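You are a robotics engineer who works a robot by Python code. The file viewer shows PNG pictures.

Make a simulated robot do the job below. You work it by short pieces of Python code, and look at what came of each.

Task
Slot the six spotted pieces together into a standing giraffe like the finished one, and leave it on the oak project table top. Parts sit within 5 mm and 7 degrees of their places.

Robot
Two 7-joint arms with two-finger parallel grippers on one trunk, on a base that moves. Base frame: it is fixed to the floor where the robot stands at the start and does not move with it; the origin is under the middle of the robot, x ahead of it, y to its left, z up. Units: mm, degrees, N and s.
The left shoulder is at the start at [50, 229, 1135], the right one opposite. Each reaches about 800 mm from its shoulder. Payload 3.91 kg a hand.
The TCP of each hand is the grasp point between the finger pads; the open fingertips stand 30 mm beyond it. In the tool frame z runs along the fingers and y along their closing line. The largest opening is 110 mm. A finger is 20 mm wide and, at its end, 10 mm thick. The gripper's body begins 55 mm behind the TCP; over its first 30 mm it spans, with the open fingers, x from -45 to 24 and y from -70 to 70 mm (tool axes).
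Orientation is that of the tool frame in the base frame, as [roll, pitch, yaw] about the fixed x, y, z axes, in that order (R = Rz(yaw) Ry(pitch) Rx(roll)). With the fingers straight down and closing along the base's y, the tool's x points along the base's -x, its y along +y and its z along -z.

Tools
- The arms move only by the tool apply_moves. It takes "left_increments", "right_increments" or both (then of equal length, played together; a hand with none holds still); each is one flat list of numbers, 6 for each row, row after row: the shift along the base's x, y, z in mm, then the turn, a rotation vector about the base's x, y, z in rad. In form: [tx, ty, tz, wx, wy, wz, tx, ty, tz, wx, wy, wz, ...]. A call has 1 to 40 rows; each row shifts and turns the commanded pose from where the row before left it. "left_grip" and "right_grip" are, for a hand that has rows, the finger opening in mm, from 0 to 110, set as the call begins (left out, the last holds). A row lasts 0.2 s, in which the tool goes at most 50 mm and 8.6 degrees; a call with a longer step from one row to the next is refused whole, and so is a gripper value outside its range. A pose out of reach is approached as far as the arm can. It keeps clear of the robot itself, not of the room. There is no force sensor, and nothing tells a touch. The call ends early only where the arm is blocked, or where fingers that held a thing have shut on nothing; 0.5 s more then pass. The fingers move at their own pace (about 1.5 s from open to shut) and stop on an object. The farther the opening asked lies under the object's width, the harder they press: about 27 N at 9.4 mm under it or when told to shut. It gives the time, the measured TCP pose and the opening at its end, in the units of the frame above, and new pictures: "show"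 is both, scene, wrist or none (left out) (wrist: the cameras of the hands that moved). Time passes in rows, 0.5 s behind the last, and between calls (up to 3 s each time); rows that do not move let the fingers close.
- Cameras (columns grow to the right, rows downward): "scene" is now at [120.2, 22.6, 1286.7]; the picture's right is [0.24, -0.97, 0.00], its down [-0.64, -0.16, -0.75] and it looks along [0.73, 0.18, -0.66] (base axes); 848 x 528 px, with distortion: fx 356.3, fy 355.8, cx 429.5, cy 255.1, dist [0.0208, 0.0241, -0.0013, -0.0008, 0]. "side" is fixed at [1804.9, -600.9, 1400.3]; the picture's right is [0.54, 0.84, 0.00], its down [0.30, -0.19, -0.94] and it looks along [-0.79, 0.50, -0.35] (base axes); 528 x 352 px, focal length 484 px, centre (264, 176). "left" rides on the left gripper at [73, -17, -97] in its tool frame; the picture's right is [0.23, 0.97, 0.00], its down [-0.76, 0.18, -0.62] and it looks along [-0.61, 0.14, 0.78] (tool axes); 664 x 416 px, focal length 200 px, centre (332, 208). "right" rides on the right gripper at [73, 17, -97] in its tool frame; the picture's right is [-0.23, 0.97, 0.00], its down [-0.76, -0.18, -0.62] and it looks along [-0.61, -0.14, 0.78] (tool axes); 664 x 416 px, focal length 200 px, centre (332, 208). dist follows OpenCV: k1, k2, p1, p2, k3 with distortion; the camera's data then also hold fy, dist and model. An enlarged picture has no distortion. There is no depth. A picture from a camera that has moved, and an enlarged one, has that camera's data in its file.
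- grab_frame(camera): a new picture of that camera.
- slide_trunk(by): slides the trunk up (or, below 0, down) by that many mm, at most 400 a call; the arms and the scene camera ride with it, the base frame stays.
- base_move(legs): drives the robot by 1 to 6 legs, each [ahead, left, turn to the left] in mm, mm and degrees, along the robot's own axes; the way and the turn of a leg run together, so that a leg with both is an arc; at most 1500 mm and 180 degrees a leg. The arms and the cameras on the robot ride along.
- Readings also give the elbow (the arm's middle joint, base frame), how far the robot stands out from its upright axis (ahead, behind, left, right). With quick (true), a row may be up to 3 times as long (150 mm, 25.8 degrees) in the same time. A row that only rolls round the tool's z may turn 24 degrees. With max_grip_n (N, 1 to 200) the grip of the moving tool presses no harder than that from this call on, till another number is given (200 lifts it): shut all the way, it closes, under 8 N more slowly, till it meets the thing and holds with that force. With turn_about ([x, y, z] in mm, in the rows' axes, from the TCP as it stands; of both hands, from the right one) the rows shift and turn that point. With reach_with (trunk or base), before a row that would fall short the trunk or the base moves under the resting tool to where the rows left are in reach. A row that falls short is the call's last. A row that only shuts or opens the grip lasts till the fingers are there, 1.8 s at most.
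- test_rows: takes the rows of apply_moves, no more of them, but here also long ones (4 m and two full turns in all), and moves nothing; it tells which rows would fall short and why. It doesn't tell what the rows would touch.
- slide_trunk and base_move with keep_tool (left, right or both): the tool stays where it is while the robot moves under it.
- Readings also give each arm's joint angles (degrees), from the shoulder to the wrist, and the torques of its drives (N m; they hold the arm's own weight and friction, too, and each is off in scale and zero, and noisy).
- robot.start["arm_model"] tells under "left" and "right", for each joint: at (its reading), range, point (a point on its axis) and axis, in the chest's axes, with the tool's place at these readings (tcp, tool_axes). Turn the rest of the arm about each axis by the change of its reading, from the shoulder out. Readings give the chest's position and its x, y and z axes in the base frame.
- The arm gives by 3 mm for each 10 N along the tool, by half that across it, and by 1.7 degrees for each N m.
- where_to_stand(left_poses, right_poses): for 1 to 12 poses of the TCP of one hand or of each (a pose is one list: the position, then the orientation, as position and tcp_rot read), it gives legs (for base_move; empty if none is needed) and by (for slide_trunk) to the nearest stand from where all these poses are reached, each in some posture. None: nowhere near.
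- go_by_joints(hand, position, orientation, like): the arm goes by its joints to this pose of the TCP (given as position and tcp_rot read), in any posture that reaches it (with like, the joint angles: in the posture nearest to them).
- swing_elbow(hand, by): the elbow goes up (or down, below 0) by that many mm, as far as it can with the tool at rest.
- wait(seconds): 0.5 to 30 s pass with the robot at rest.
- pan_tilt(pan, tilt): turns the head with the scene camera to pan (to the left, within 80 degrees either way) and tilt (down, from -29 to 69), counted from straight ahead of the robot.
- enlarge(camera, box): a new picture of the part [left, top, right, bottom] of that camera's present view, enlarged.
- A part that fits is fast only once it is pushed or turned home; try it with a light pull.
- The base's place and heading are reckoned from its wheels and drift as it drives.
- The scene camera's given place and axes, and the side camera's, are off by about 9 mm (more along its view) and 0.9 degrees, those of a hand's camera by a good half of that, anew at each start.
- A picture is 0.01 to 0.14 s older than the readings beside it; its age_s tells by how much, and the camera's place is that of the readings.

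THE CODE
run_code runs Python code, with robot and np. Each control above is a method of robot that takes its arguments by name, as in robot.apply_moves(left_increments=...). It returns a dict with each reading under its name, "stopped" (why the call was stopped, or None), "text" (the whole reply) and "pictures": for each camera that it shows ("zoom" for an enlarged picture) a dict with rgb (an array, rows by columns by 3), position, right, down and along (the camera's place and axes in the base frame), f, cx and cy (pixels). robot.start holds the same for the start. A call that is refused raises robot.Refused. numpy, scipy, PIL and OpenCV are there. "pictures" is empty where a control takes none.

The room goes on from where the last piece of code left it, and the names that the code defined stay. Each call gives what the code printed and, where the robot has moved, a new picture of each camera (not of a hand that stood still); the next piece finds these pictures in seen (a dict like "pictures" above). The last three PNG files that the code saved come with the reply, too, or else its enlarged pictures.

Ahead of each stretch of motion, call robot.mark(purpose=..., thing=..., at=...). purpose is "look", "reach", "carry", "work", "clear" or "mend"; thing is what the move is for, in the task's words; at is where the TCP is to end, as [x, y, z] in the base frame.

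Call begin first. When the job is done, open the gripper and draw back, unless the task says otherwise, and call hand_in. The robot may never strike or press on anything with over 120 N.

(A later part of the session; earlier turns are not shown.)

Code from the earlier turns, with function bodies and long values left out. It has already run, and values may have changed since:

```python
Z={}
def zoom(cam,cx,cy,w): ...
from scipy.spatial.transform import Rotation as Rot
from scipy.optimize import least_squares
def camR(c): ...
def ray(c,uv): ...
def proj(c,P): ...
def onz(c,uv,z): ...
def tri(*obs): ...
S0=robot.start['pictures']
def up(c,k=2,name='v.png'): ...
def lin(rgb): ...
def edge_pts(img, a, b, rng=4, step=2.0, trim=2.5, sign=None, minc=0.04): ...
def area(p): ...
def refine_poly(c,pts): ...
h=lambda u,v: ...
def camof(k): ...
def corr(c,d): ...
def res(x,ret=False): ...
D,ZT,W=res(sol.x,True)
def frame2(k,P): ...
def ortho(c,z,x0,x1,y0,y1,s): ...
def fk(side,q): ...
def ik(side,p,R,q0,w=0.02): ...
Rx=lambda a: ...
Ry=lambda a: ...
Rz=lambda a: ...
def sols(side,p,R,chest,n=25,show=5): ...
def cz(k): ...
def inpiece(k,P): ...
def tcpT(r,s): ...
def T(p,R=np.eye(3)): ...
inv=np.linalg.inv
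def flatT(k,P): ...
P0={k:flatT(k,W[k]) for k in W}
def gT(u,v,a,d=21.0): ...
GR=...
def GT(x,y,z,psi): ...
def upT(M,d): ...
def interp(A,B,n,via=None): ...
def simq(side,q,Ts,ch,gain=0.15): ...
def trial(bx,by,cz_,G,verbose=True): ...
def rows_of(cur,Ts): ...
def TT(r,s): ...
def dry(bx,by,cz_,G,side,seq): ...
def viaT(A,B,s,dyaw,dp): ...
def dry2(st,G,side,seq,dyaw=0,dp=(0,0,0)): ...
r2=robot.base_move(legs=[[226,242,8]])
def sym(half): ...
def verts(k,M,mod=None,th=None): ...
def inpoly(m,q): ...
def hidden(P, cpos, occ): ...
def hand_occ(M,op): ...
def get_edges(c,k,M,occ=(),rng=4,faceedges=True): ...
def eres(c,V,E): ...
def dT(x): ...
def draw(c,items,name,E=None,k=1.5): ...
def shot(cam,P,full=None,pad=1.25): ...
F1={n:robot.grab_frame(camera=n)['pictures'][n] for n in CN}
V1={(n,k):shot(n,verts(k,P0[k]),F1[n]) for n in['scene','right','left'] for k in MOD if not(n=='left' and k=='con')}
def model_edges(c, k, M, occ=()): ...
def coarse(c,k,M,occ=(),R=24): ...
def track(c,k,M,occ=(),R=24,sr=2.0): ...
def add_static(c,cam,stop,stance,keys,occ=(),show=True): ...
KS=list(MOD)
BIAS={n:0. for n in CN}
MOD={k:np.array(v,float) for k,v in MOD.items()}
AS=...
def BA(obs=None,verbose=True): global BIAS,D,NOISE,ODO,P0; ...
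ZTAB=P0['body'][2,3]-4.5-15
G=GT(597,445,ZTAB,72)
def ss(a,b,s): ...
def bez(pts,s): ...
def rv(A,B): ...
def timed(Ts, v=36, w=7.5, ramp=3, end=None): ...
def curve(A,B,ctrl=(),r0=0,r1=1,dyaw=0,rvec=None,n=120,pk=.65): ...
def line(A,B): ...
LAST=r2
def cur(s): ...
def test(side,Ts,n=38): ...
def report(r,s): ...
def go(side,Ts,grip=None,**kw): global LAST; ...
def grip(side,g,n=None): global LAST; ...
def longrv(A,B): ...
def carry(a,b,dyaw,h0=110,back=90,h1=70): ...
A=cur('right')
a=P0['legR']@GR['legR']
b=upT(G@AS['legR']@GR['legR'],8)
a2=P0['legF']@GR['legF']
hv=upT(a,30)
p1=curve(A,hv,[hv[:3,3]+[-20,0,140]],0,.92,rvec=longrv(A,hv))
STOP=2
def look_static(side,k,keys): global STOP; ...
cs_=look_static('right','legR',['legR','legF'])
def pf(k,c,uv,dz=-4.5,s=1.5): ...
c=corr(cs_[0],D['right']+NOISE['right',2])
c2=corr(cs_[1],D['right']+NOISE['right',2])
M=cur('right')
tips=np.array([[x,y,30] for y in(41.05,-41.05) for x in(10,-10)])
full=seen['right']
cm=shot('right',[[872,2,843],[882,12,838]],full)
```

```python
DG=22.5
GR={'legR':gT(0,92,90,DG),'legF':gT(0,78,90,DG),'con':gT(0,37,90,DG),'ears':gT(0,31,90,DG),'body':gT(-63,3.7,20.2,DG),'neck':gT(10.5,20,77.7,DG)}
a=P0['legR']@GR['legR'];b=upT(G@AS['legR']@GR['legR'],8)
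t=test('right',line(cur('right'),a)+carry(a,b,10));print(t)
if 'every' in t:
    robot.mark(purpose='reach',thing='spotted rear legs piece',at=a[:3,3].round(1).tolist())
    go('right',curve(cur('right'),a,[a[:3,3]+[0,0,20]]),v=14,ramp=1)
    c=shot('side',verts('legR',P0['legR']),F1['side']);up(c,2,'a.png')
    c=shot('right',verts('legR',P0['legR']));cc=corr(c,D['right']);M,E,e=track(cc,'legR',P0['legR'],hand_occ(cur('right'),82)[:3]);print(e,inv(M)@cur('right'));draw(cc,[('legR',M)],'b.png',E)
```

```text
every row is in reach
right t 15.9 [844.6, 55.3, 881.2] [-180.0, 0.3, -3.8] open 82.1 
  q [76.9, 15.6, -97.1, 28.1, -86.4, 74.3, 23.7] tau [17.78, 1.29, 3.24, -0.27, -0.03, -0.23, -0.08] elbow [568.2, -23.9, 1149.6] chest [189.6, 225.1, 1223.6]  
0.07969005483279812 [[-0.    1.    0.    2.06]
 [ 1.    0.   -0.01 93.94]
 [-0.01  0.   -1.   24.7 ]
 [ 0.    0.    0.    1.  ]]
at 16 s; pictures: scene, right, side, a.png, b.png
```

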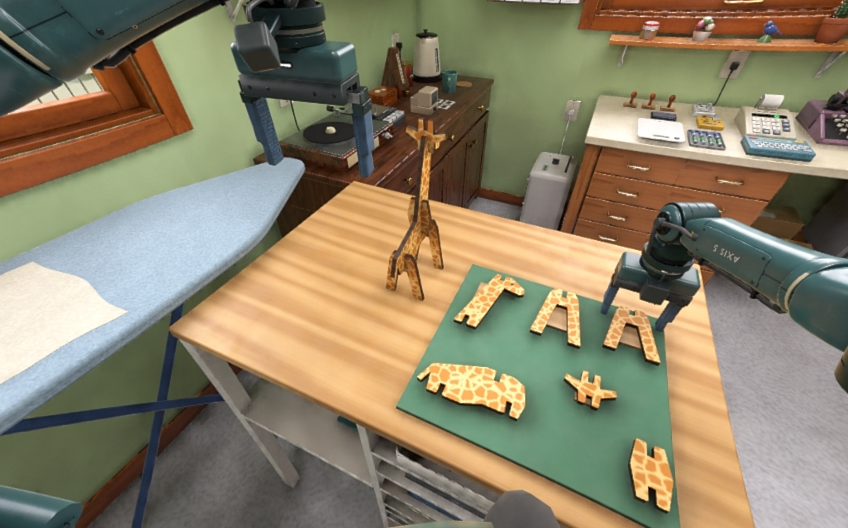

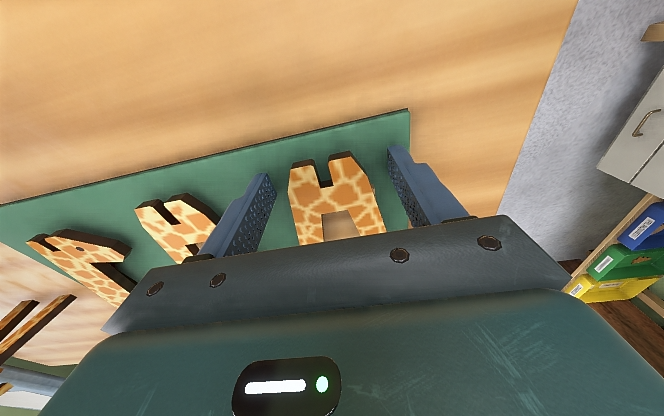

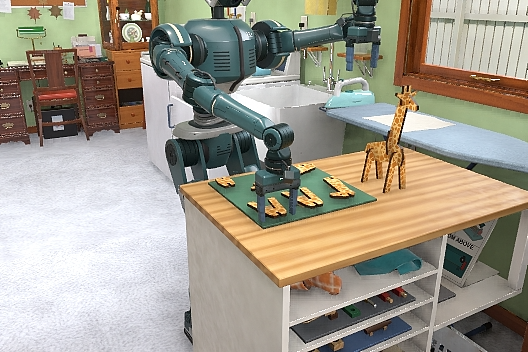

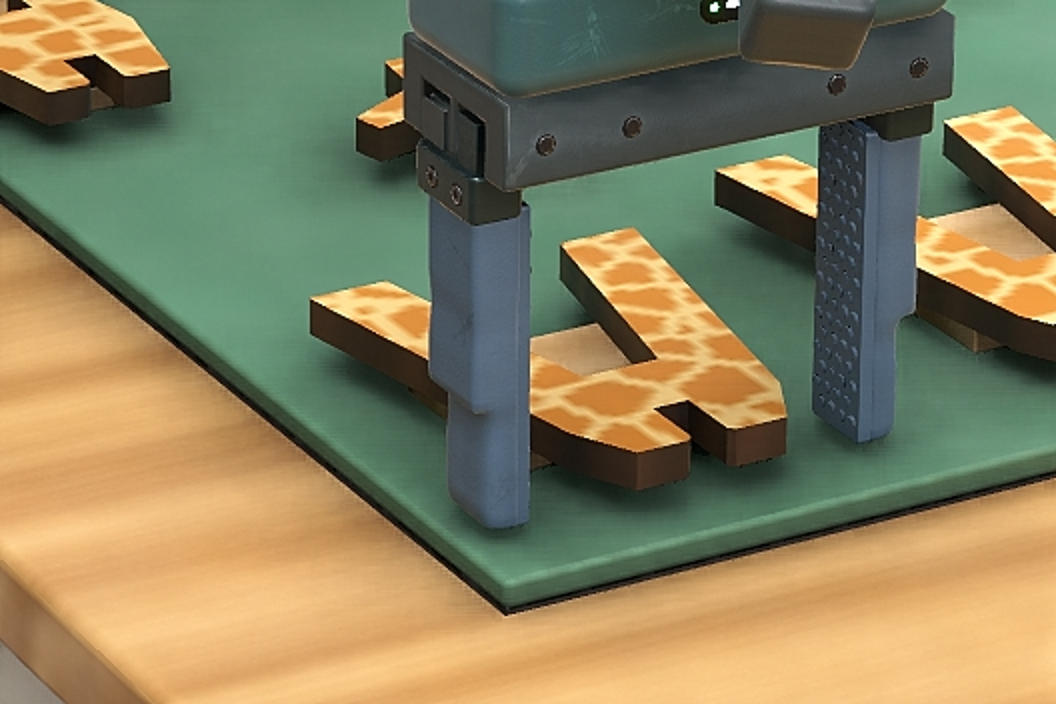

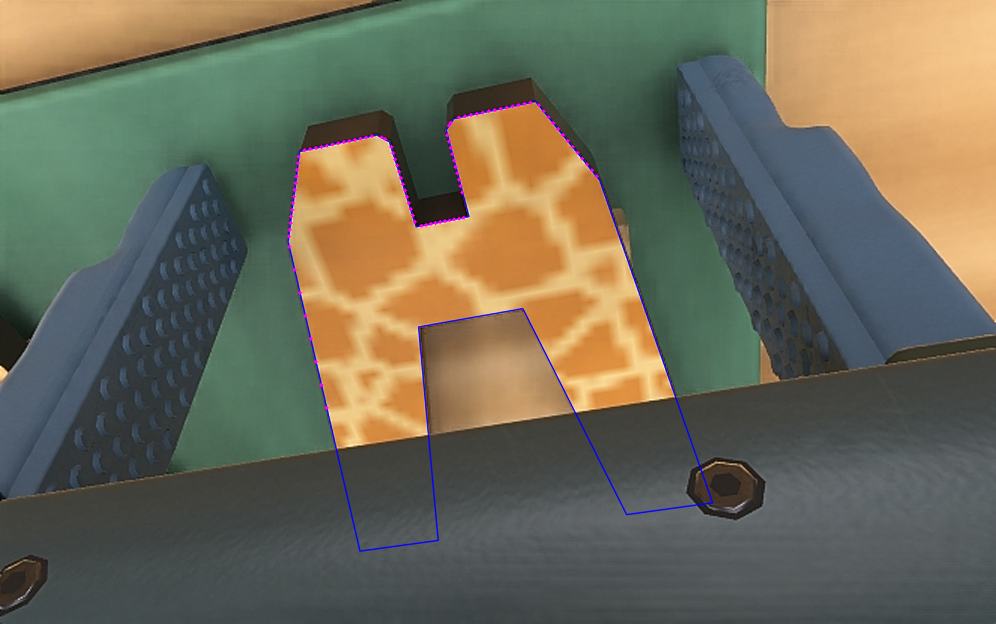

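```python
def close(side,d=(0,0,0),g=0,n=5,**kw):
    global LAST
    LAST=robot.apply_moves(**{side+'_increments':[float(v) for v in d]+[0.]*3+[0.]*6*n,side+'_grip':g},**kw);report(LAST,side)
def inhand(side,k,H,name='a.png',R=24):
    # H: guess of the tool pose in the piece frame; uses only the hand camera
    M0=cur(side)@inv(H);c=shot(side,verts(k,M0));cc=corr(c,D[side])
    cc=handcam(cc,side)
    M,E,e=track(cc,k,M0,hand_occ(cur(side),LAST[side+'_opening'])[:3],R)
    if name: draw(cc,[(k,M)],name,E)
    H2=inv(M)@cur(side);print('in hand',k,len(E),'%.2f'%e,H2[:3,3],'rot vs plan',np.degrees(rv(GR[k],H2)));return H2
# mean camera mount in the tool frame, from readings so far
def mount(c,M): return inv(M)@T(c['position'],camR(c))
for r_,c_ in[(robot.start,S0['right']),(r2,F1['right']),(LAST,seen['right'])]:
    m=mount(c_,TT(r_,'right'));print(m[:3,3],Rot.from_matrix(m[:3,:3]).as_euler('xyz',degrees=True))
for r_,c_ in[(robot.start,S0['left']),(r2,F1['left'])]:
    m=mount(c_,TT(r_,'left'));print(m[:3,3],Rot.from_matrix(m[:3,:3]).as_euler('xyz',degrees=True))
close('right',(-0.5,1.6,-1.2))
```

```text
[ 73.53  18.07 -99.9 ] [-38.56  -0.   103.08]
[ 72.7   17.42 -97.73] [-38.48   0.11 103.14]
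[ 73.02  15.96 -96.08] [-38.58  -0.09 103.13]
[ 75.17 -18.2  -97.57] [-38.59   0.01  76.93]
[ 73.92 -17.57 -96.57] [-38.6    0.03  76.9 ]
right t 17.2 [844.5, 57.6, 880.0] [179.9, 0.3, -3.8] open 55.8 
  q [76.8, 15.6, -97.2, 28.4, -86.5, 74.2, 24.1] tau [17.35, 0.79, 3.2, -0.74, 0.04, -0.1, -0.17] elbow [568.2, -23.9, 1149.6] chest [189.6, 225.2, 1223.6]
at 17 s; pictures: scene, right, side
```

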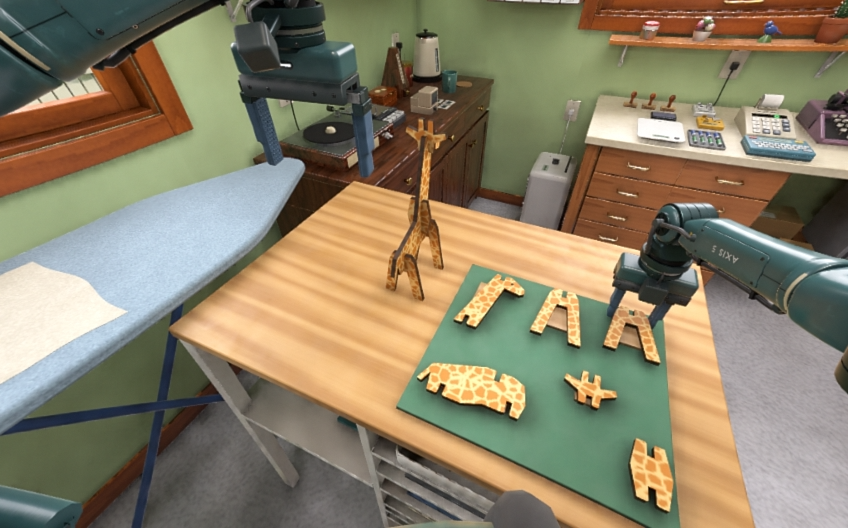

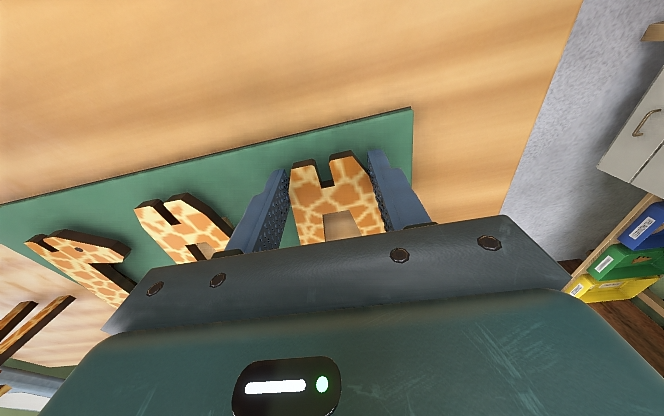

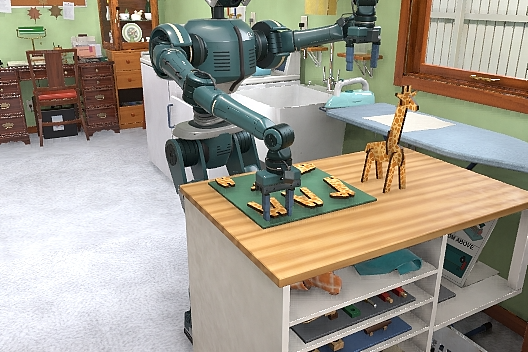

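```python
MNT={'right':T([73,17,-97.3],Rot.from_euler('xyz',[-38.56,0,103.11],degrees=True).as_matrix()),'left':T([73,-17,-97.3],Rot.from_euler('xyz',[-38.56,0,76.89],degrees=True).as_matrix())}
def setcam(c,M):
    o=dict(c);o['position']=M[:3,3].copy();o['right'],o['down'],o['along']=M[:3,:3].T;return o
def hcam(c,side,M=None): return corr(setcam(c,(cur(side) if M is None else M)@MNT[side]),D[side])
def inhand(side,k,H,name='a.png',R=24,occ=()):
    M0=cur(side)@inv(H);c=shot(side,verts(k,M0));cc=hcam(c,side)
    M,E,e=track(cc,k,M0,hand_occ(cur(side),LAST[side+'_opening'])[:3]+list(occ),R)
    M=fitviews([(cc,side,k,E)],{k:M})[k]
    if name: draw(cc,[(k,M)],name,E)
    H2=inv(M)@cur(side);print('in hand',k,len(E),'%.2f'%e,H2[:3,3],'rot vs plan',np.degrees(rv(GR[k],H2)));return H2
def fitviews(vs,Ms,rigid=False,sd=(5,5,5,3,3,3),verbose=False):
    ks=list(Ms);C=T(np.mean([verts(k,Ms[k]).mean(0) for k in ks],0));Cs={k:C if rigid else T(verts(k,Ms[k]).mean(0)) for k in ks}
    un=lambda x:{k:Cs[k]@dT(x[:6] if rigid else x[6*i:6*i+6])@inv(Cs[k])@Ms[k] for i,k in enumerate(ks)}
    def f(x):
        P=un(x);return np.concatenate([(eres(c,verts(k,P[k]),E)-BIAS[cam])/.4 for c,cam,k,E in vs]+[x/np.tile(sd,len(x)//6)])
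    s=least_squares(f,np.zeros(6 if rigid else 6*len(ks)));s=least_squares(f,s.x,loss='soft_l1');P=un(s.x)
    if verbose: print('rms',[(cam,k,round(float(np.sqrt(np.mean((eres(c,verts(k,P[k]),E)-BIAS[cam])**2))),2)) for c,cam,k,E in vs],'sd',np.sqrt(np.diag(inv(s.jac.T@s.jac))))
    return P
HR=inhand('right','legR',GR['legR'])
# fixed-camera poses in the working frame
def fixcam(c,cam):
    if cam=='side':
        O=T([600+ODO[0],200+ODO[1],0],Rz(ODO[2]))@T([-600,-200,0]);cc=corr(c,D['side']);return setcam(cc,inv(O)@T(cc['position'],camR(cc)))
    ref=V1[cam,'legF'];return corr(setcam(c,T(ref['position'],camR(ref))),D[cam]+NOISE[cam,1])
cg=fixcam(Z['gir_side'],'side');cg0=cz('gir')
f1=tri((cg0,(566,396)),(cg,(208,339)))[0];f2=tri((cg0,(455,504)),(cg,(80,276)))[0];print(f1,f2)
ang=np.degrees(np.arctan2(*(f1-f2)[[1,0]]));GM=GT(0,0,0,ang+180);GM[:3,3]=f1-GM[:3,:3]@[-4.5,0,43]
MM={k:GM@AS[k] for k in KS};vs=[];ims=[]
for cam in['scene','side','left']:
    c=fixcam(shot(cam,np.vstack([verts(k,MM[k]) for k in['legF','legR','body']]),F1[cam]),cam);EE=[]
    for k in['legF','legR']:
        M,E,e=track(c,k,MM[k],[(MOD[j],4.8,MM[j]) for j in KS if j!=k]);print(cam,k,len(E),e)
        if M is not None: vs.append((c,cam,k,E));EE+=list(E)
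    ims.append((c,EE))
Pm=fitviews(vs,{k:MM[k] for k in['legF','legR']},verbose=True)
for k in Pm: print(k,Pm[k][:3,3],np.degrees(Pm[k][:2,1]))
print(inv(Pm['legF'])@Pm['legR'])
GM=Pm['legF']@inv(AS['legF']);MM={k:GM@AS[k] for k in KS}
draw(ims[0][0],MM.items(),'b.png',ims[0][1],1);draw(fixcam(Z['d0'],'side'),MM.items(),'c.png',None,2.5)
```

```text
in hand legR 95 0.07 [-0.07 93.44 22.43] rot vs plan [-0.47  0.04 -0.48]
[857.98 435.38 838.45] [756.31 442.37 838.62]
scene legF 66 0.04105044774931632
scene legR 82 0.0684260252556026
side legF 78 0.06423804551975998
side legR 72 0.07286118192306551
left legF 0 None
left legR 45 0.1719970352562079
rms [('scene', 'legF', 0.17), ('scene', 'legR', 0.19), ('side', 'legF', 0.18), ('side', 'legR', 0.12), ('left', 'legR', 0.25)] sd [0.05 0.04 0.06 0.04 0.05 0.1  0.04 0.03 0.06 0.04 0.05 0.08]
legF [864.84 477.16 838.23] [0.02 0.03]
legR [763.13 483.98 838.25] [-0.01  0.04]
[[   1.      0.      0.     -0.01]
 [  -0.      1.      0.     -0.01]
 [  -0.     -0.      1.   -101.94]
 [   0.      0.      0.      1.  ]]
at 17 s; pictures: a.png, b.png, c.png
```

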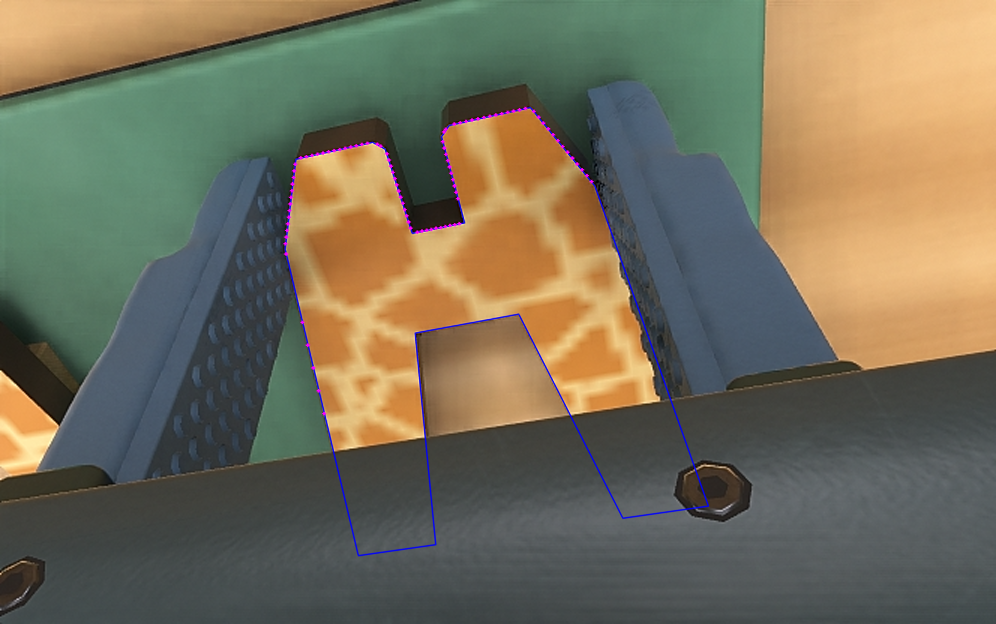

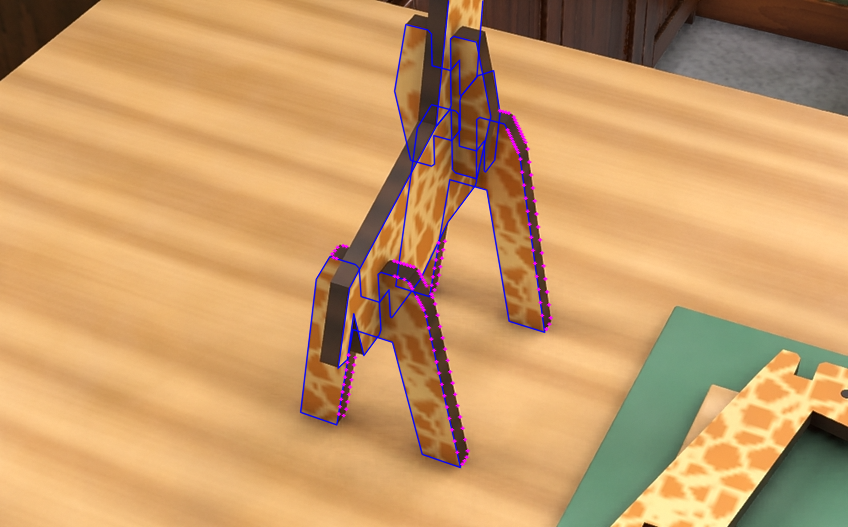

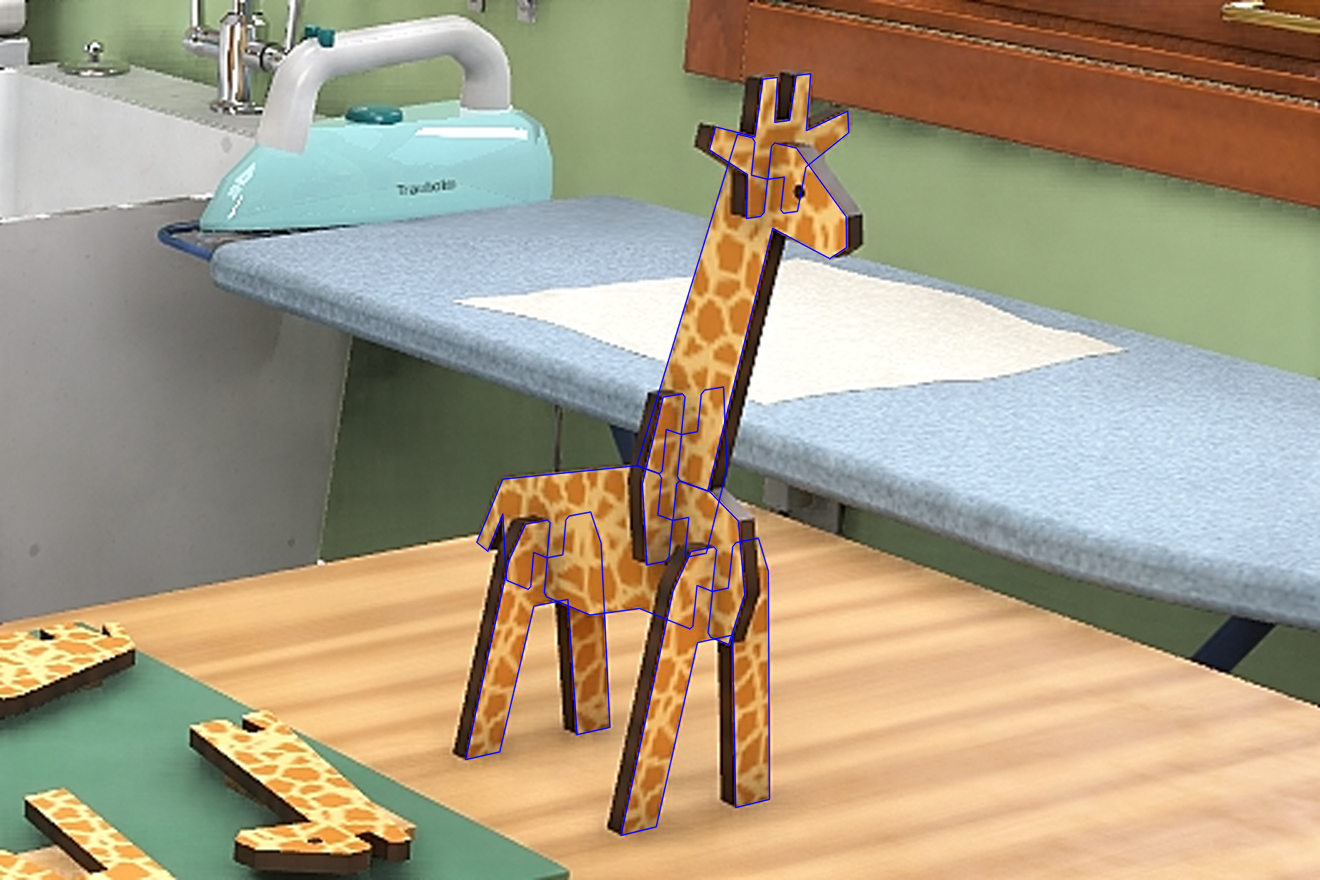

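```python
from scipy.spatial import cKDTree
ZTAB=838.24;G=GT(597,445,ZTAB,72)
def pcloud(k,M):
    m=MOD[k];X,Y=np.meshgrid(np.arange(m[:,0].min(),m[:,0].max(),4),np.arange(m[:,1].min(),m[:,1].max(),4));q=np.c_[X.ravel(),Y.ravel()];q=q[inpoly(m,q)]
    q=np.vstack([q]+[np.linspace(m[i],m[(i+1)%len(m)],int(np.linalg.norm(m[i]-m[(i+1)%len(m)])/3)+2) for i in range(len(m))])
    return np.r_[np.c_[q,np.full(len(q),4.5)],np.c_[q,np.full(len(q),-4.5)]]@M[:3,:3].T+M[:3,3]
def boxes(side,op):
    g=op/2;cy=17 if side=='right' else -17
    return {'f+':((-10,g,0),(10,g+10,30)),'f-':((-10,-g-10,0),(10,-g,30)),'F+':((-11,g,-55),(11,g+16,0)),'F-':((-11,-g-16,-55),(11,-g,0)),'palm':((-26,-72,-112),(26,72,-55)),'box':((-48,-20,-105),(-24,20,-55)),'wrist':((-48,-48,-230),(48,48,-112)),'cam':((40,cy-25,-135),(102,cy+25,-82))}
def clear(side,Ts,op,obst,held=None):
    out={}
    for nm,P in obst.items():
        best=(1e9,)
        for i,M in enumerate(Ts):
            q=(P-M[:3,3])@M[:3,:3]
            for b,(lo,hi) in boxes(side,op).items():
                d=np.linalg.norm(np.maximum(0,np.maximum(np.array(lo)-q,q-hi)),axis=1).min()
                if d<best[0]: best=(round(float(d),1),b,i)
            if held is not None:
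                d=held.query(q)[0].min()
                if d<best[0]: best=(round(float(d),1),'held',i)
        out[nm]=best
    zs=[]
    for M in Ts:
        cs=np.array([[x,y,z] for b,(lo,hi) in boxes(side,op).items() if b[0]!='f' for x in(lo[0],hi[0]) for y in(lo[1],hi[1]) for z in(lo[2],hi[2])]);zs.append((cs@M[:3,:3].T+M[:3,3])[:,2].min()-ZTAB)
    out['hand over table']=round(min(zs),1)
    if held is not None: out['piece over table']=[int((held.data@M[:3,:3].T+M[:3,3])[:,2].min()-ZTAB) for M in Ts[::max(1,len(Ts)//10)]]
    return out
OBST={'model':np.vstack([pcloud(k,MM[k]) for k in KS])}
for k in KS: OBST['flat '+k]=pcloud(k,P0[k])
del OBST['flat legR']
A=cur('right');b=upT(G@AS['legR']@HR,7);p=carry(A,b,10,110,130,60)
cl=clear('right',p[::3],56,OBST,cKDTree(pcloud('legR',inv(HR))));print(cl);t=test('right',p);print(t)
```

```text
{'model': (58.8, 'held', 34), 'flat body': (21.3, 'held', 27), 'flat legF': (33.6, 'held', 16), 'flat neck': (27.5, 'held', 26), 'flat ears': (29.2, 'held', 16), 'flat con': (115.8, 'held', 13), 'hand over table': np.float64(41.6), 'piece over table': [14, 44, 53, 52, 45, 38, 34, 33, 31, 23, 7]}
every row is in reach
at 17 s; pictures: scene, side
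```

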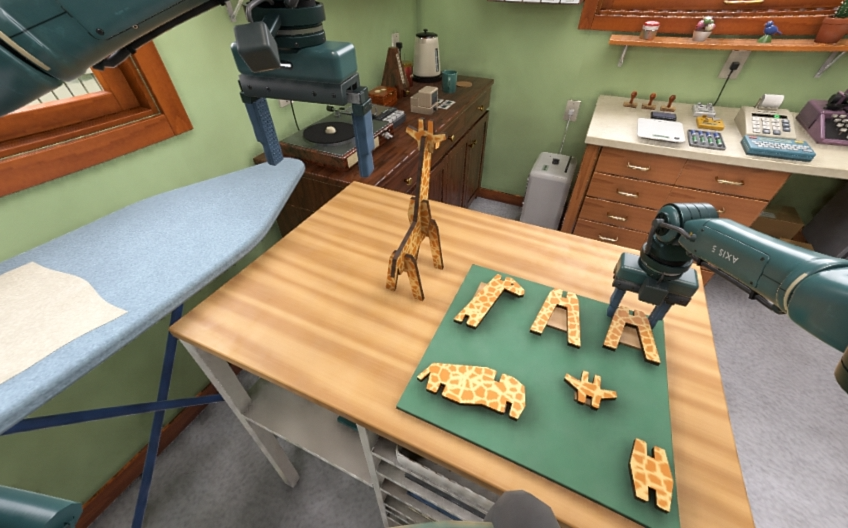

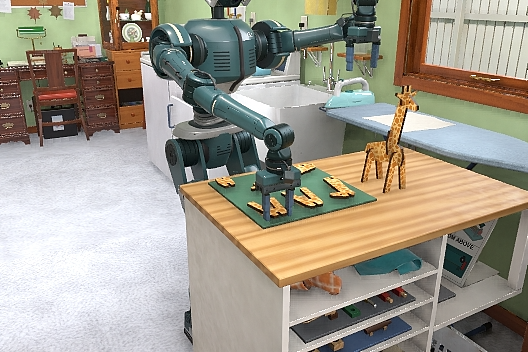

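```python
def stereo(Ms,others={},cams=('scene','side'),rigid=False,names=('a.png','b.png','c.png'),R=24,hands=('right','left'),focus=None,pics=None,groups=None):
    oc=[o for s in hands for o in hand_occ(cur(s),LAST[s+'_opening'])];P=dict(Ms)
    pts=np.vstack([verts(k,Ms[k]) for k in Ms]) if focus is None else focus
    cs=pics or [(fixcam(shot(cam,pts,F1[cam],1.15),cam),cam) for cam in cams]
    for it in range(2):
        vs=[];EE=[[] for c in cs]
        for n,(c,cam) in enumerate(cs):
            for k in Ms:
                occ=oc+[(MOD[j],4.9,Mj) for j,Mj in {**others,**P}.items() if j!=k]
                if it==0: M,E,e=track(c,k,P[k],occ,R)
                else: E=get_edges(c,k,P[k],occ,3)
                if len(E)>=6: vs.append((c,cam,k,E));EE[n]+=list(E)
        P=fitviews(vs,P,rigid,verbose=it==1)
    for (c,cam),E,nm in zip(cs,EE,names):
        if nm: draw(c,P.items(),nm,E,1.2 if cam=='scene' else 1.8)
    return P
def ing(k,M,Gf=None):
    # error of a piece against its place, in giraffe axes (U head, V up, W side)
    Gf=G if Gf is None else Gf;Q=inv(Gf)@M;return Q[:3,3]-AS[k][:3,3],np.degrees(rv(AS[k],Q))
p=carry(A,b,10,130,130,90);t=test('right',p);print(t)
if 'every' in t:
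    robot.mark(purpose='carry',thing='spotted rear legs piece',at=(G@AS['legR']@HR)[:3,3].round(1).tolist())
    go('right',p,v=32,w=7,end=4)
    HR=inhand('right','legR',HR,'c.png')
    PL=stereo({'legR':cur('right')@inv(HR)});print('by readings',ing('legR',cur('right')@inv(HR)),'\nseen',ing('legR',PL['legR']))
```

```text
every row is in reach
right t 22.6 [622.4, 522.2, 937.1] [-149.8, -89.3, 41.9] open 55.8 
  q [39.8, -2.7, -74.7, 66.6, -139.4, -6.2, -2.5] tau [10.83, -4.86, 4.83, 4.63, -0.02, -1.03, -0.12] elbow [461.5, 60.3, 989.0] chest [189.7, 225.2, 1223.5]  
in hand legR 65 0.05 [ 0.02 93.27 22.44] rot vs plan [-0.21  0.22 -0.57]
rms [('scene', 'legR', 0.19), ('side', 'legR', 0.27)] sd [0.03 0.02 0.05 0.04 0.03 0.05]
by readings (array([-1.06,  5.44, -0.68]), array([ 0.22, -0.12,  0.4 ])) 
seen (array([ 0.13,  4.24, -3.37]), array([ 0.36, -0.09,  0.12]))
at 23 s; pictures: scene, right, side, c.png, a.png, b.png
```

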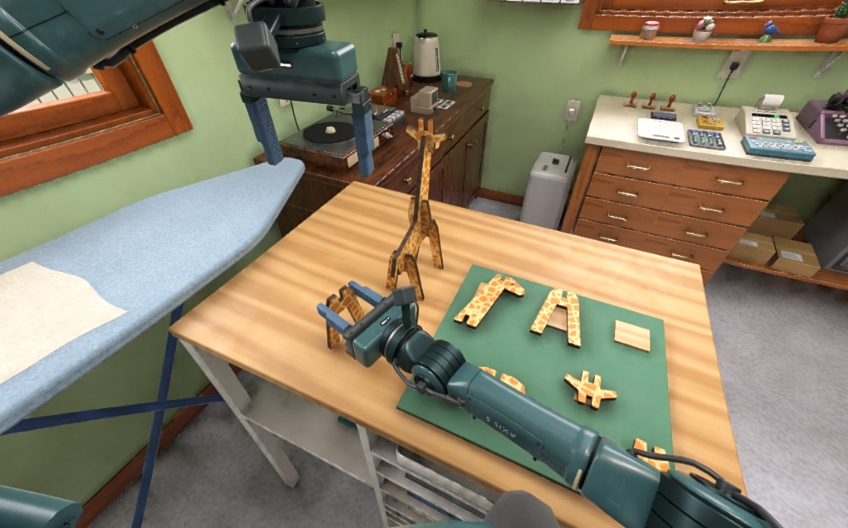

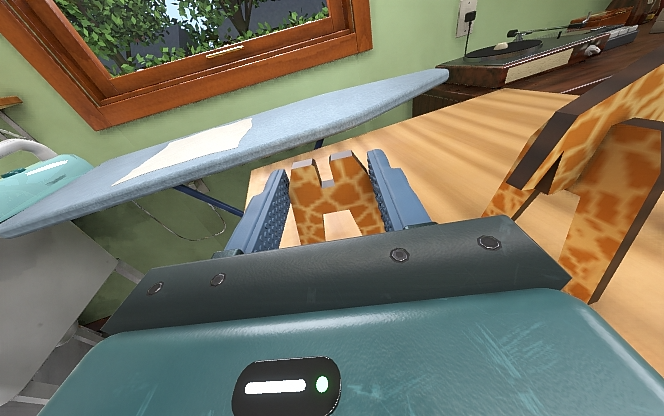

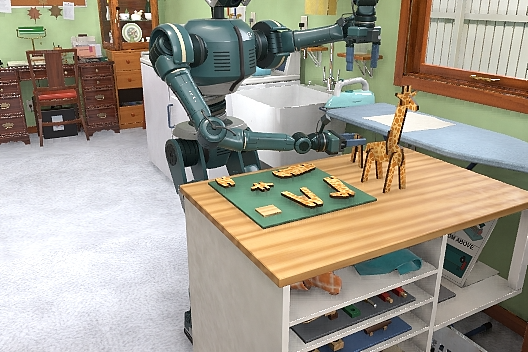

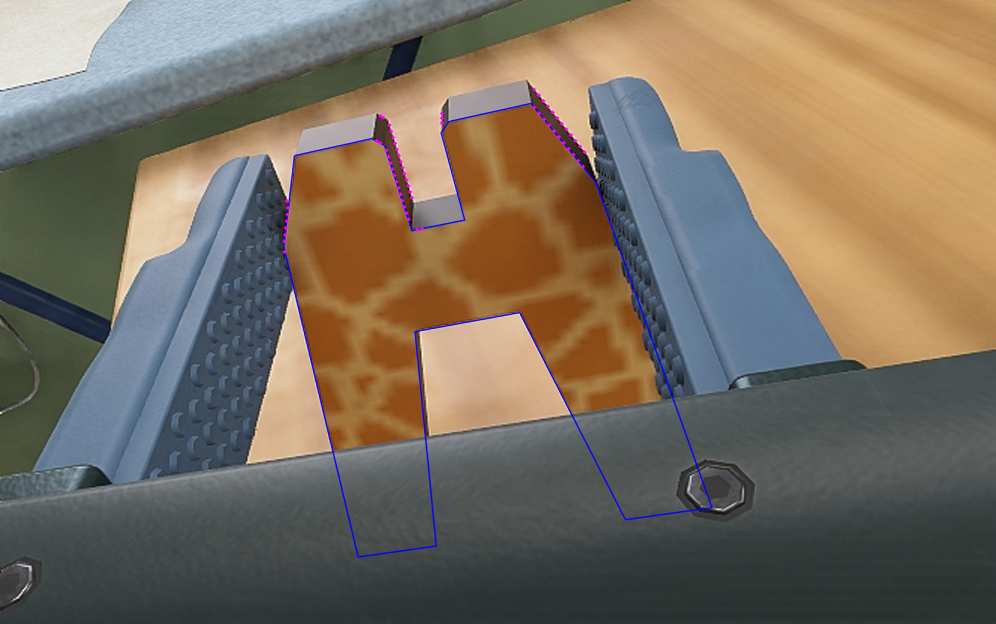

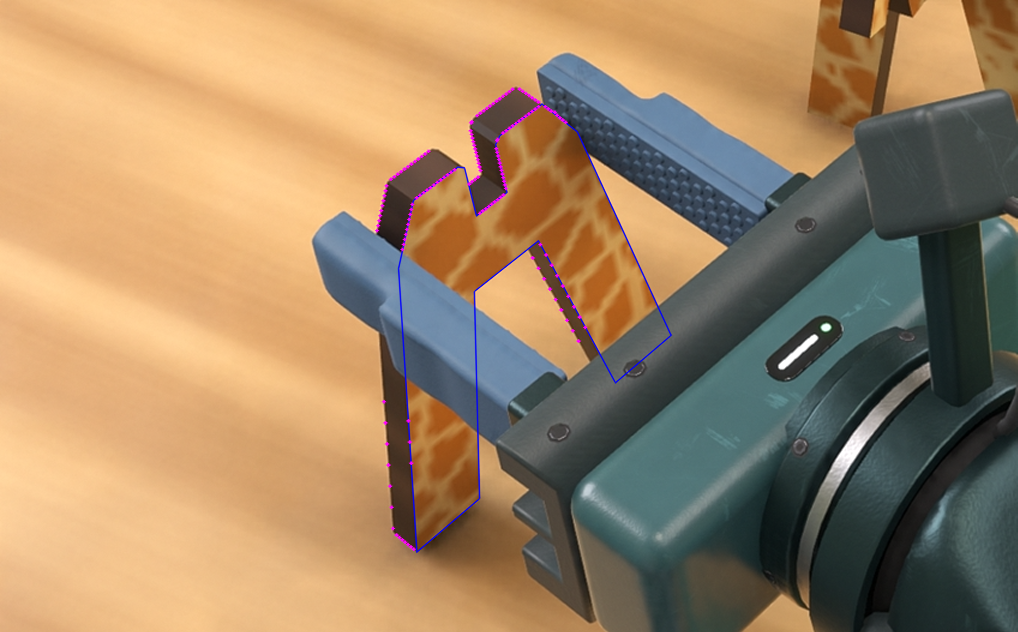

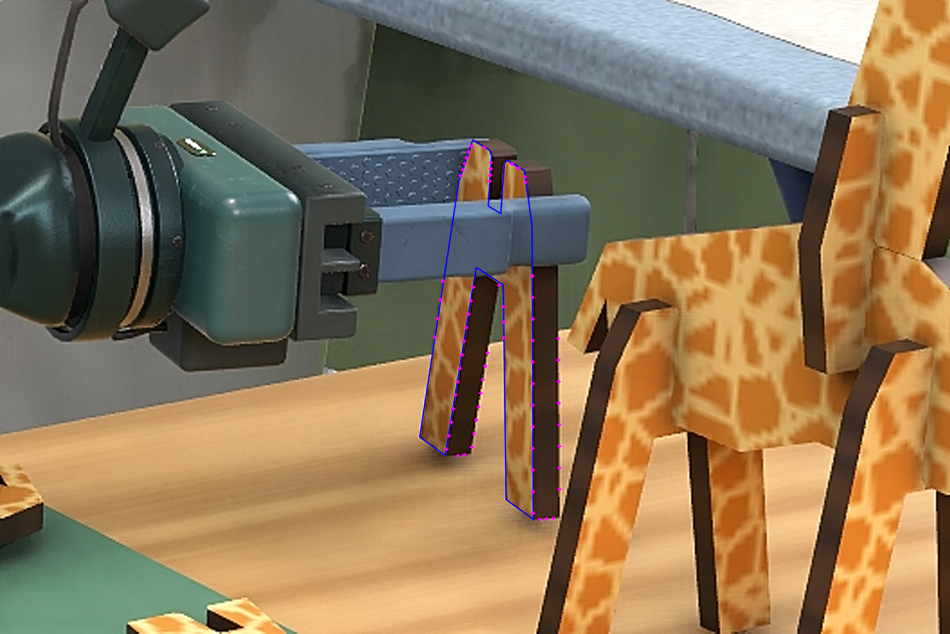

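```python
def nudge(side,Mnow,Mwant,v=6,w=2,ramp=1,**kw):
    A=cur(side);return go(side,line(A,Mwant@inv(Mnow)@A),v=v,w=w,ramp=ramp,**kw)
G=G@T([0.1,0,-3.4])
robot.mark(purpose='carry',thing='spotted rear legs piece',at=(G@AS['legR']@HR)[:3,3].round(1).tolist())
want=upT(G@AS['legR'],-0.1)
nudge('right',PL['legR'],want,v=2.5)
PL=stereo({'legR':want},names=('a.png',None));print('seen',ing('legR',PL['legR']))
```

```text
right t 23.6 [621.9, 522.9, 932.5] [-104.3, -89.0, -3.5] open 55.8 
  q [40.1, -2.9, -75.6, 65.5, -139.0, -7.6, -1.7] tau [11.16, -4.24, 3.71, 3.94, 0.1, -0.86, -0.06] elbow [464.3, 64.3, 987.2] chest [189.6, 225.1, 1223.6]  
rms [('scene', 'legR', 0.19), ('side', 'legR', 0.22)] sd [0.03 0.02 0.05 0.03 0.03 0.05]
seen (array([-1.06,  0.32,  1.58]), array([-0.29, -0.07, -0.15]))
at 24 s; pictures: scene, right, side, a.png
```

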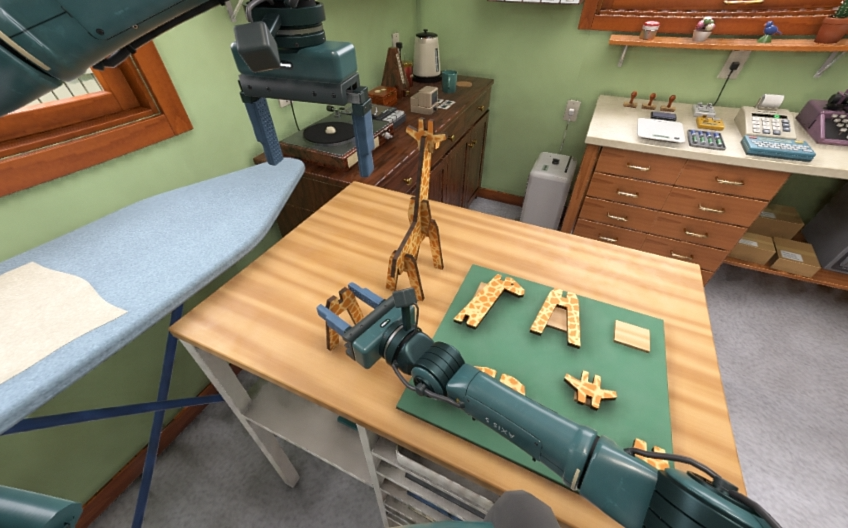

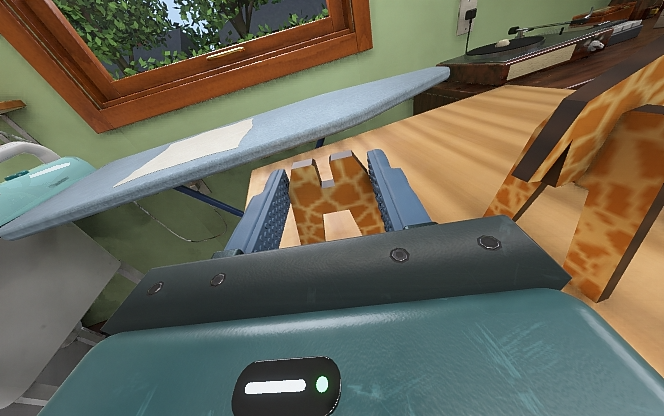

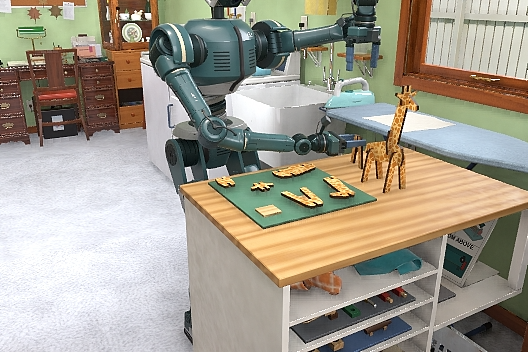

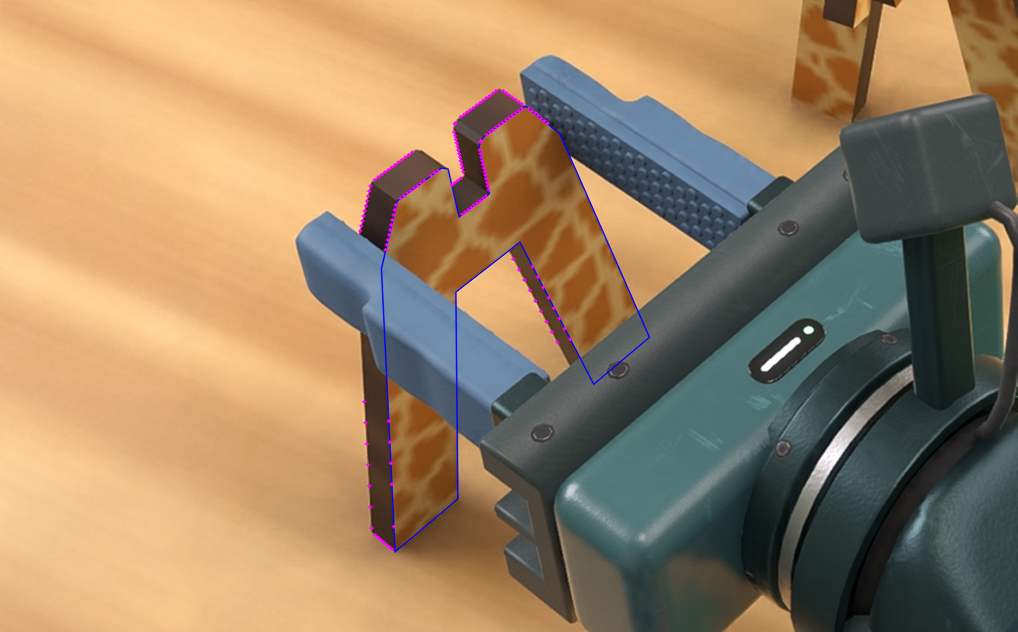

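```python
A=cur('right');bb=A@T([4,0,-35]);a=P0['legF']@GR['legF'];hv=upT(a,22)
OBST['legR']=pcloud('legR',PL['legR'])
p=carry(hv,bb,8,70,110,30)[::-1]
print(clear('right',p[::3],86,OBST));t=test('right',line(A,bb)+p+line(hv,a));print(t)
robot.mark(purpose='clear',thing='spotted rear legs piece',at=bb[:3,3].round(1).tolist())
grip('right',86)
if 'every' in t:
    go('right',line(A,bb),v=14,ramp=1)
    robot.mark(purpose='reach',thing='spotted front legs piece',at=a[:3,3].round(1).tolist())
    go('right',p,v=36,w=7.5)
    PL=stereo({'legR':PL['legR']},names=('a.png',None));print('seen',ing('legR',PL['legR']))
    cs_=look_static('right','legF',['legF','neck']);draw(corr(cs_[0],D['right']),P0.items(),'b.png');draw(corr(cs_[1],D['right']),P0.items(),'c.png')
    H=inhand('right','legF',inv(P0['legF'])@cur('right'),None)
```

```text
{'model': (51.0, 'f+', 0), 'flat body': (26.2, 'wrist', 0), 'flat legF': (14.1, 'f+', 40), 'flat neck': (21.9, 'f-', 40), 'flat ears': (79.9, 'wrist', 8), 'flat con': (111.8, 'wrist', 11), 'legR': (24.6, 'f+', 0), 'hand over table': np.float64(50.1)}
every row is in reach
right t 24.3 [623.1, 521.1, 932.3] [-105.0, -89.1, -2.8] open 86.0 
  q [40.1, -2.7, -75.8, 65.5, -139.0, -7.8, -1.6] tau [11.13, -4.98, 4.36, 4.7, 0.09, -1.04, -0.11] elbow [464.1, 64.9, 992.3] chest [189.6, 225.2, 1223.5]  
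right t 25.5 [611.6, 488.7, 937.9] [-106.6, -89.0, -1.2] open 86.0 
  q [35.9, 3.6, -72.3, 76.0, -139.2, -3.7, -4.7] tau [10.83, -3.75, 4.31, 4.67, 0.09, -1.15, -0.1] elbow [450.9, 27.3, 973.0] chest [189.7, 225.2, 1223.5]  
right t 30.2 [817.2, 178.6, 903.4] [-179.7, 0.1, -3.7] open 86.0 
  q [66.0, 3.8, -51.7, 36.4, -132.5, 89.8, 35.1] tau [16.65, 0.62, 2.83, 3.49, -0.03, 0.01, -0.06] elbow [554.7, 33.7, 1110.1] chest [189.6, 225.3, 1223.5]  
rms [('scene', 'legR', 0.19), ('side', 'legR', 0.24)] sd [0.02 0.02 0.04 0.03 0.03 0.04]
seen (array([-0.92,  0.22,  1.54]), array([-0.07, -0.05,  0.02]))
right 3 legF 103 0.08 [-1.9 -0.5 -0.4]
right 3 neck 100 0.08 [-2.4 -1.1 -0.3]
in hand legF 103 0.08 [ 1.38 80.1  47.1 ] rot vs plan [-0.37  0.33  0.09]
at 30 s; pictures: scene, right, side, a.png, b.png, c.png
```

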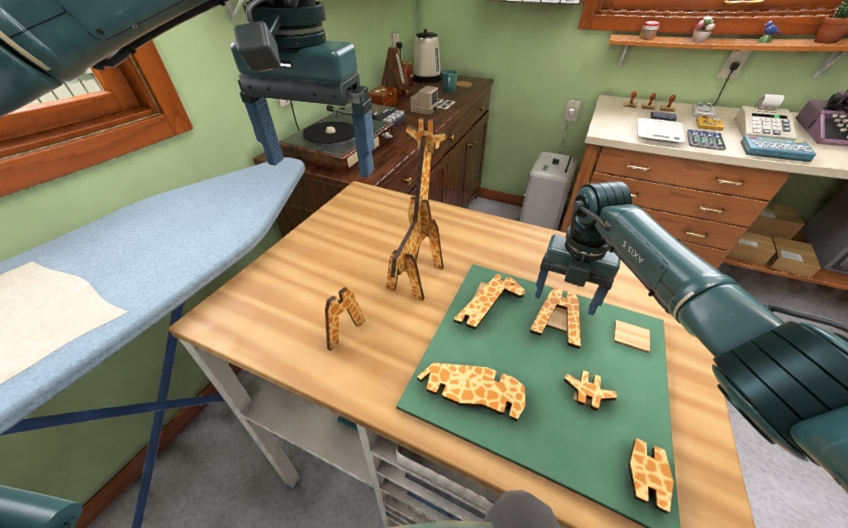

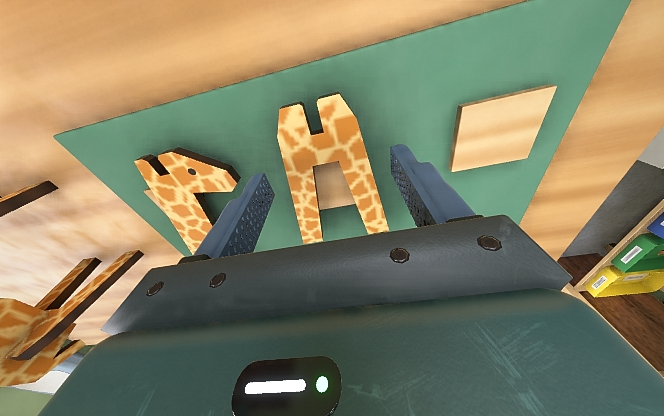

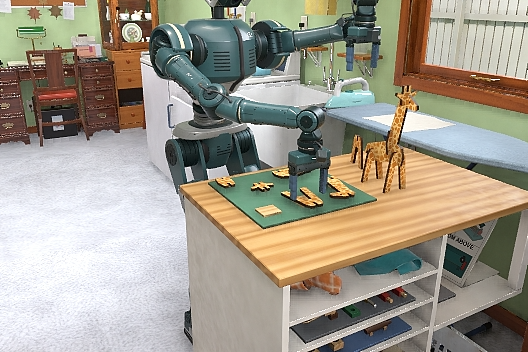

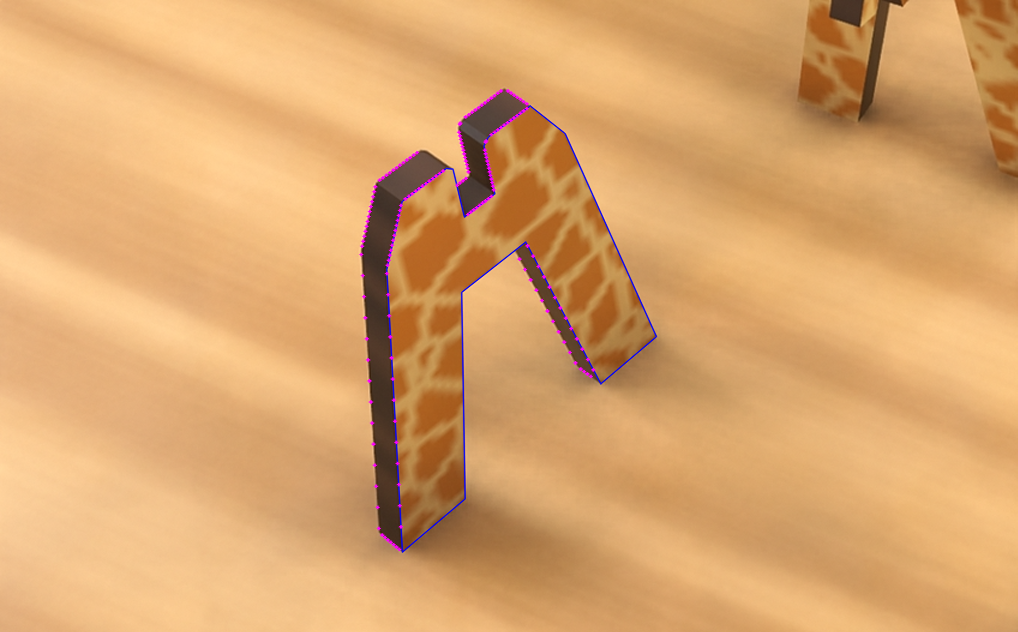

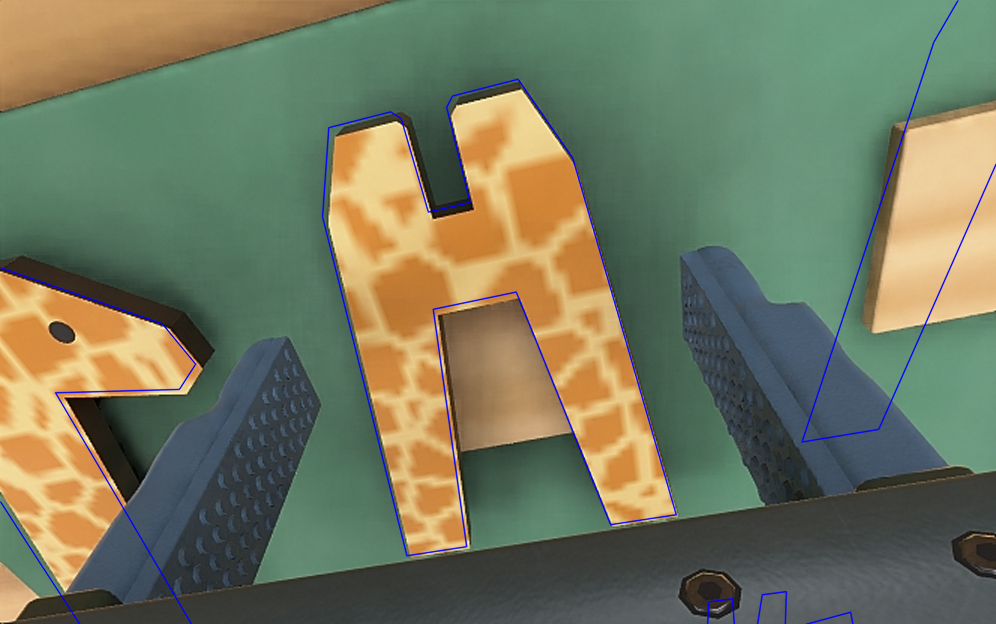

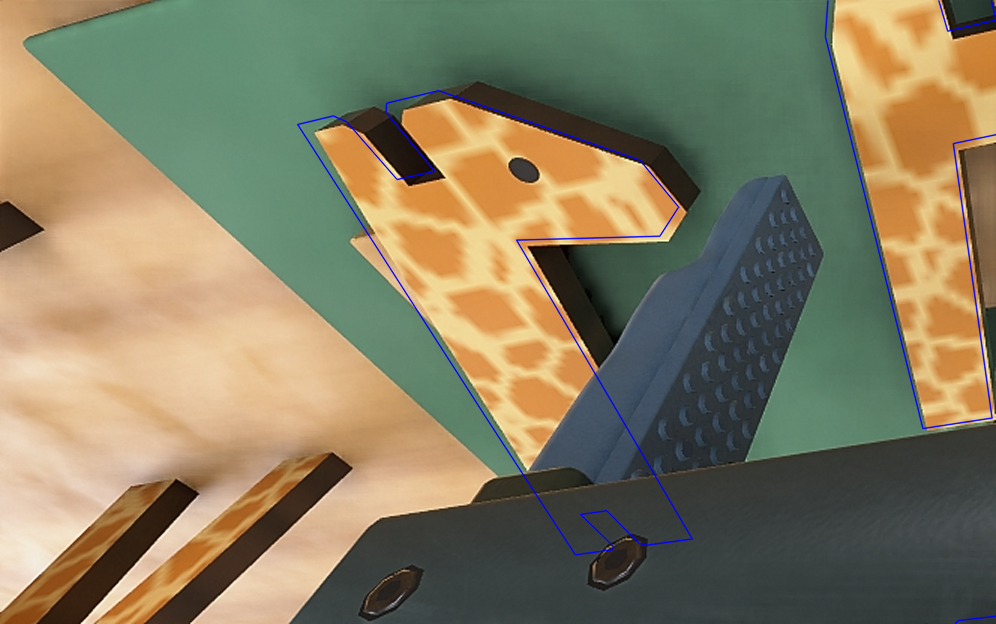

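```python
e,w_=ing('legR',PL['legR']);G=G@T([-102,0,0])@T(e,Ry(w_[1]))@T([102,0,0]);print(ing('legR',PL['legR']))
A=cur('right');a=A@inv(H)@GR['legF']
robot.mark(purpose='reach',thing='spotted front legs piece',at=a[:3,3].round(1).tolist())
go('right',curve(A,a,[a[:3,3]+[0,0,12]]),v=14,ramp=1)
H=inhand('right','legF',GR['legF'],'a.png')
if abs(H[0,3])<2.5 and 20.5<H[2,3]<25:
    A=cur('right');close('right',(A@inv(H)@GR['legF'])[:3,3]-A[:3,3])
    HF=inhand('right','legF',GR['legF'],'a.png')
```

```text
(array([-0.,  0.,  0.]), array([-0.07, -0.  ,  0.02]))
right t 31.1 [816.2, 180.8, 879.6] [179.8, -0.1, -3.7] open 86.0 
  q [64.9, 2.3, -52.7, 32.6, -133.1, 86.1, 34.2] tau [16.37, 0.2, 3.05, 3.35, 0.02, -0.22, -0.04] elbow [548.8, 40.9, 1102.6] chest [189.6, 225.2, 1223.5]  
in hand legF 108 0.09 [ 0.24 78.16 21.64] rot vs plan [-0.01 -0.11  0.05]
right t 32.9 [816.1, 180.8, 879.3] [179.9, -0.1, -3.7] open 65.0 
  q [64.8, 2.4, -52.7, 32.7, -133.1, 86.1, 34.2] tau [17.26, 0.05, 2.73, 3.22, 0.02, -0.21, -0.16] elbow [550.3, 37.9, 1100.8] chest [189.6, 225.2, 1223.5]  
in hand legF 100 0.10 [-0.23 77.97 21.37] rot vs plan [0.04 0.02 0.1 ]
at 33 s; pictures: scene, right, side, a.png
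```

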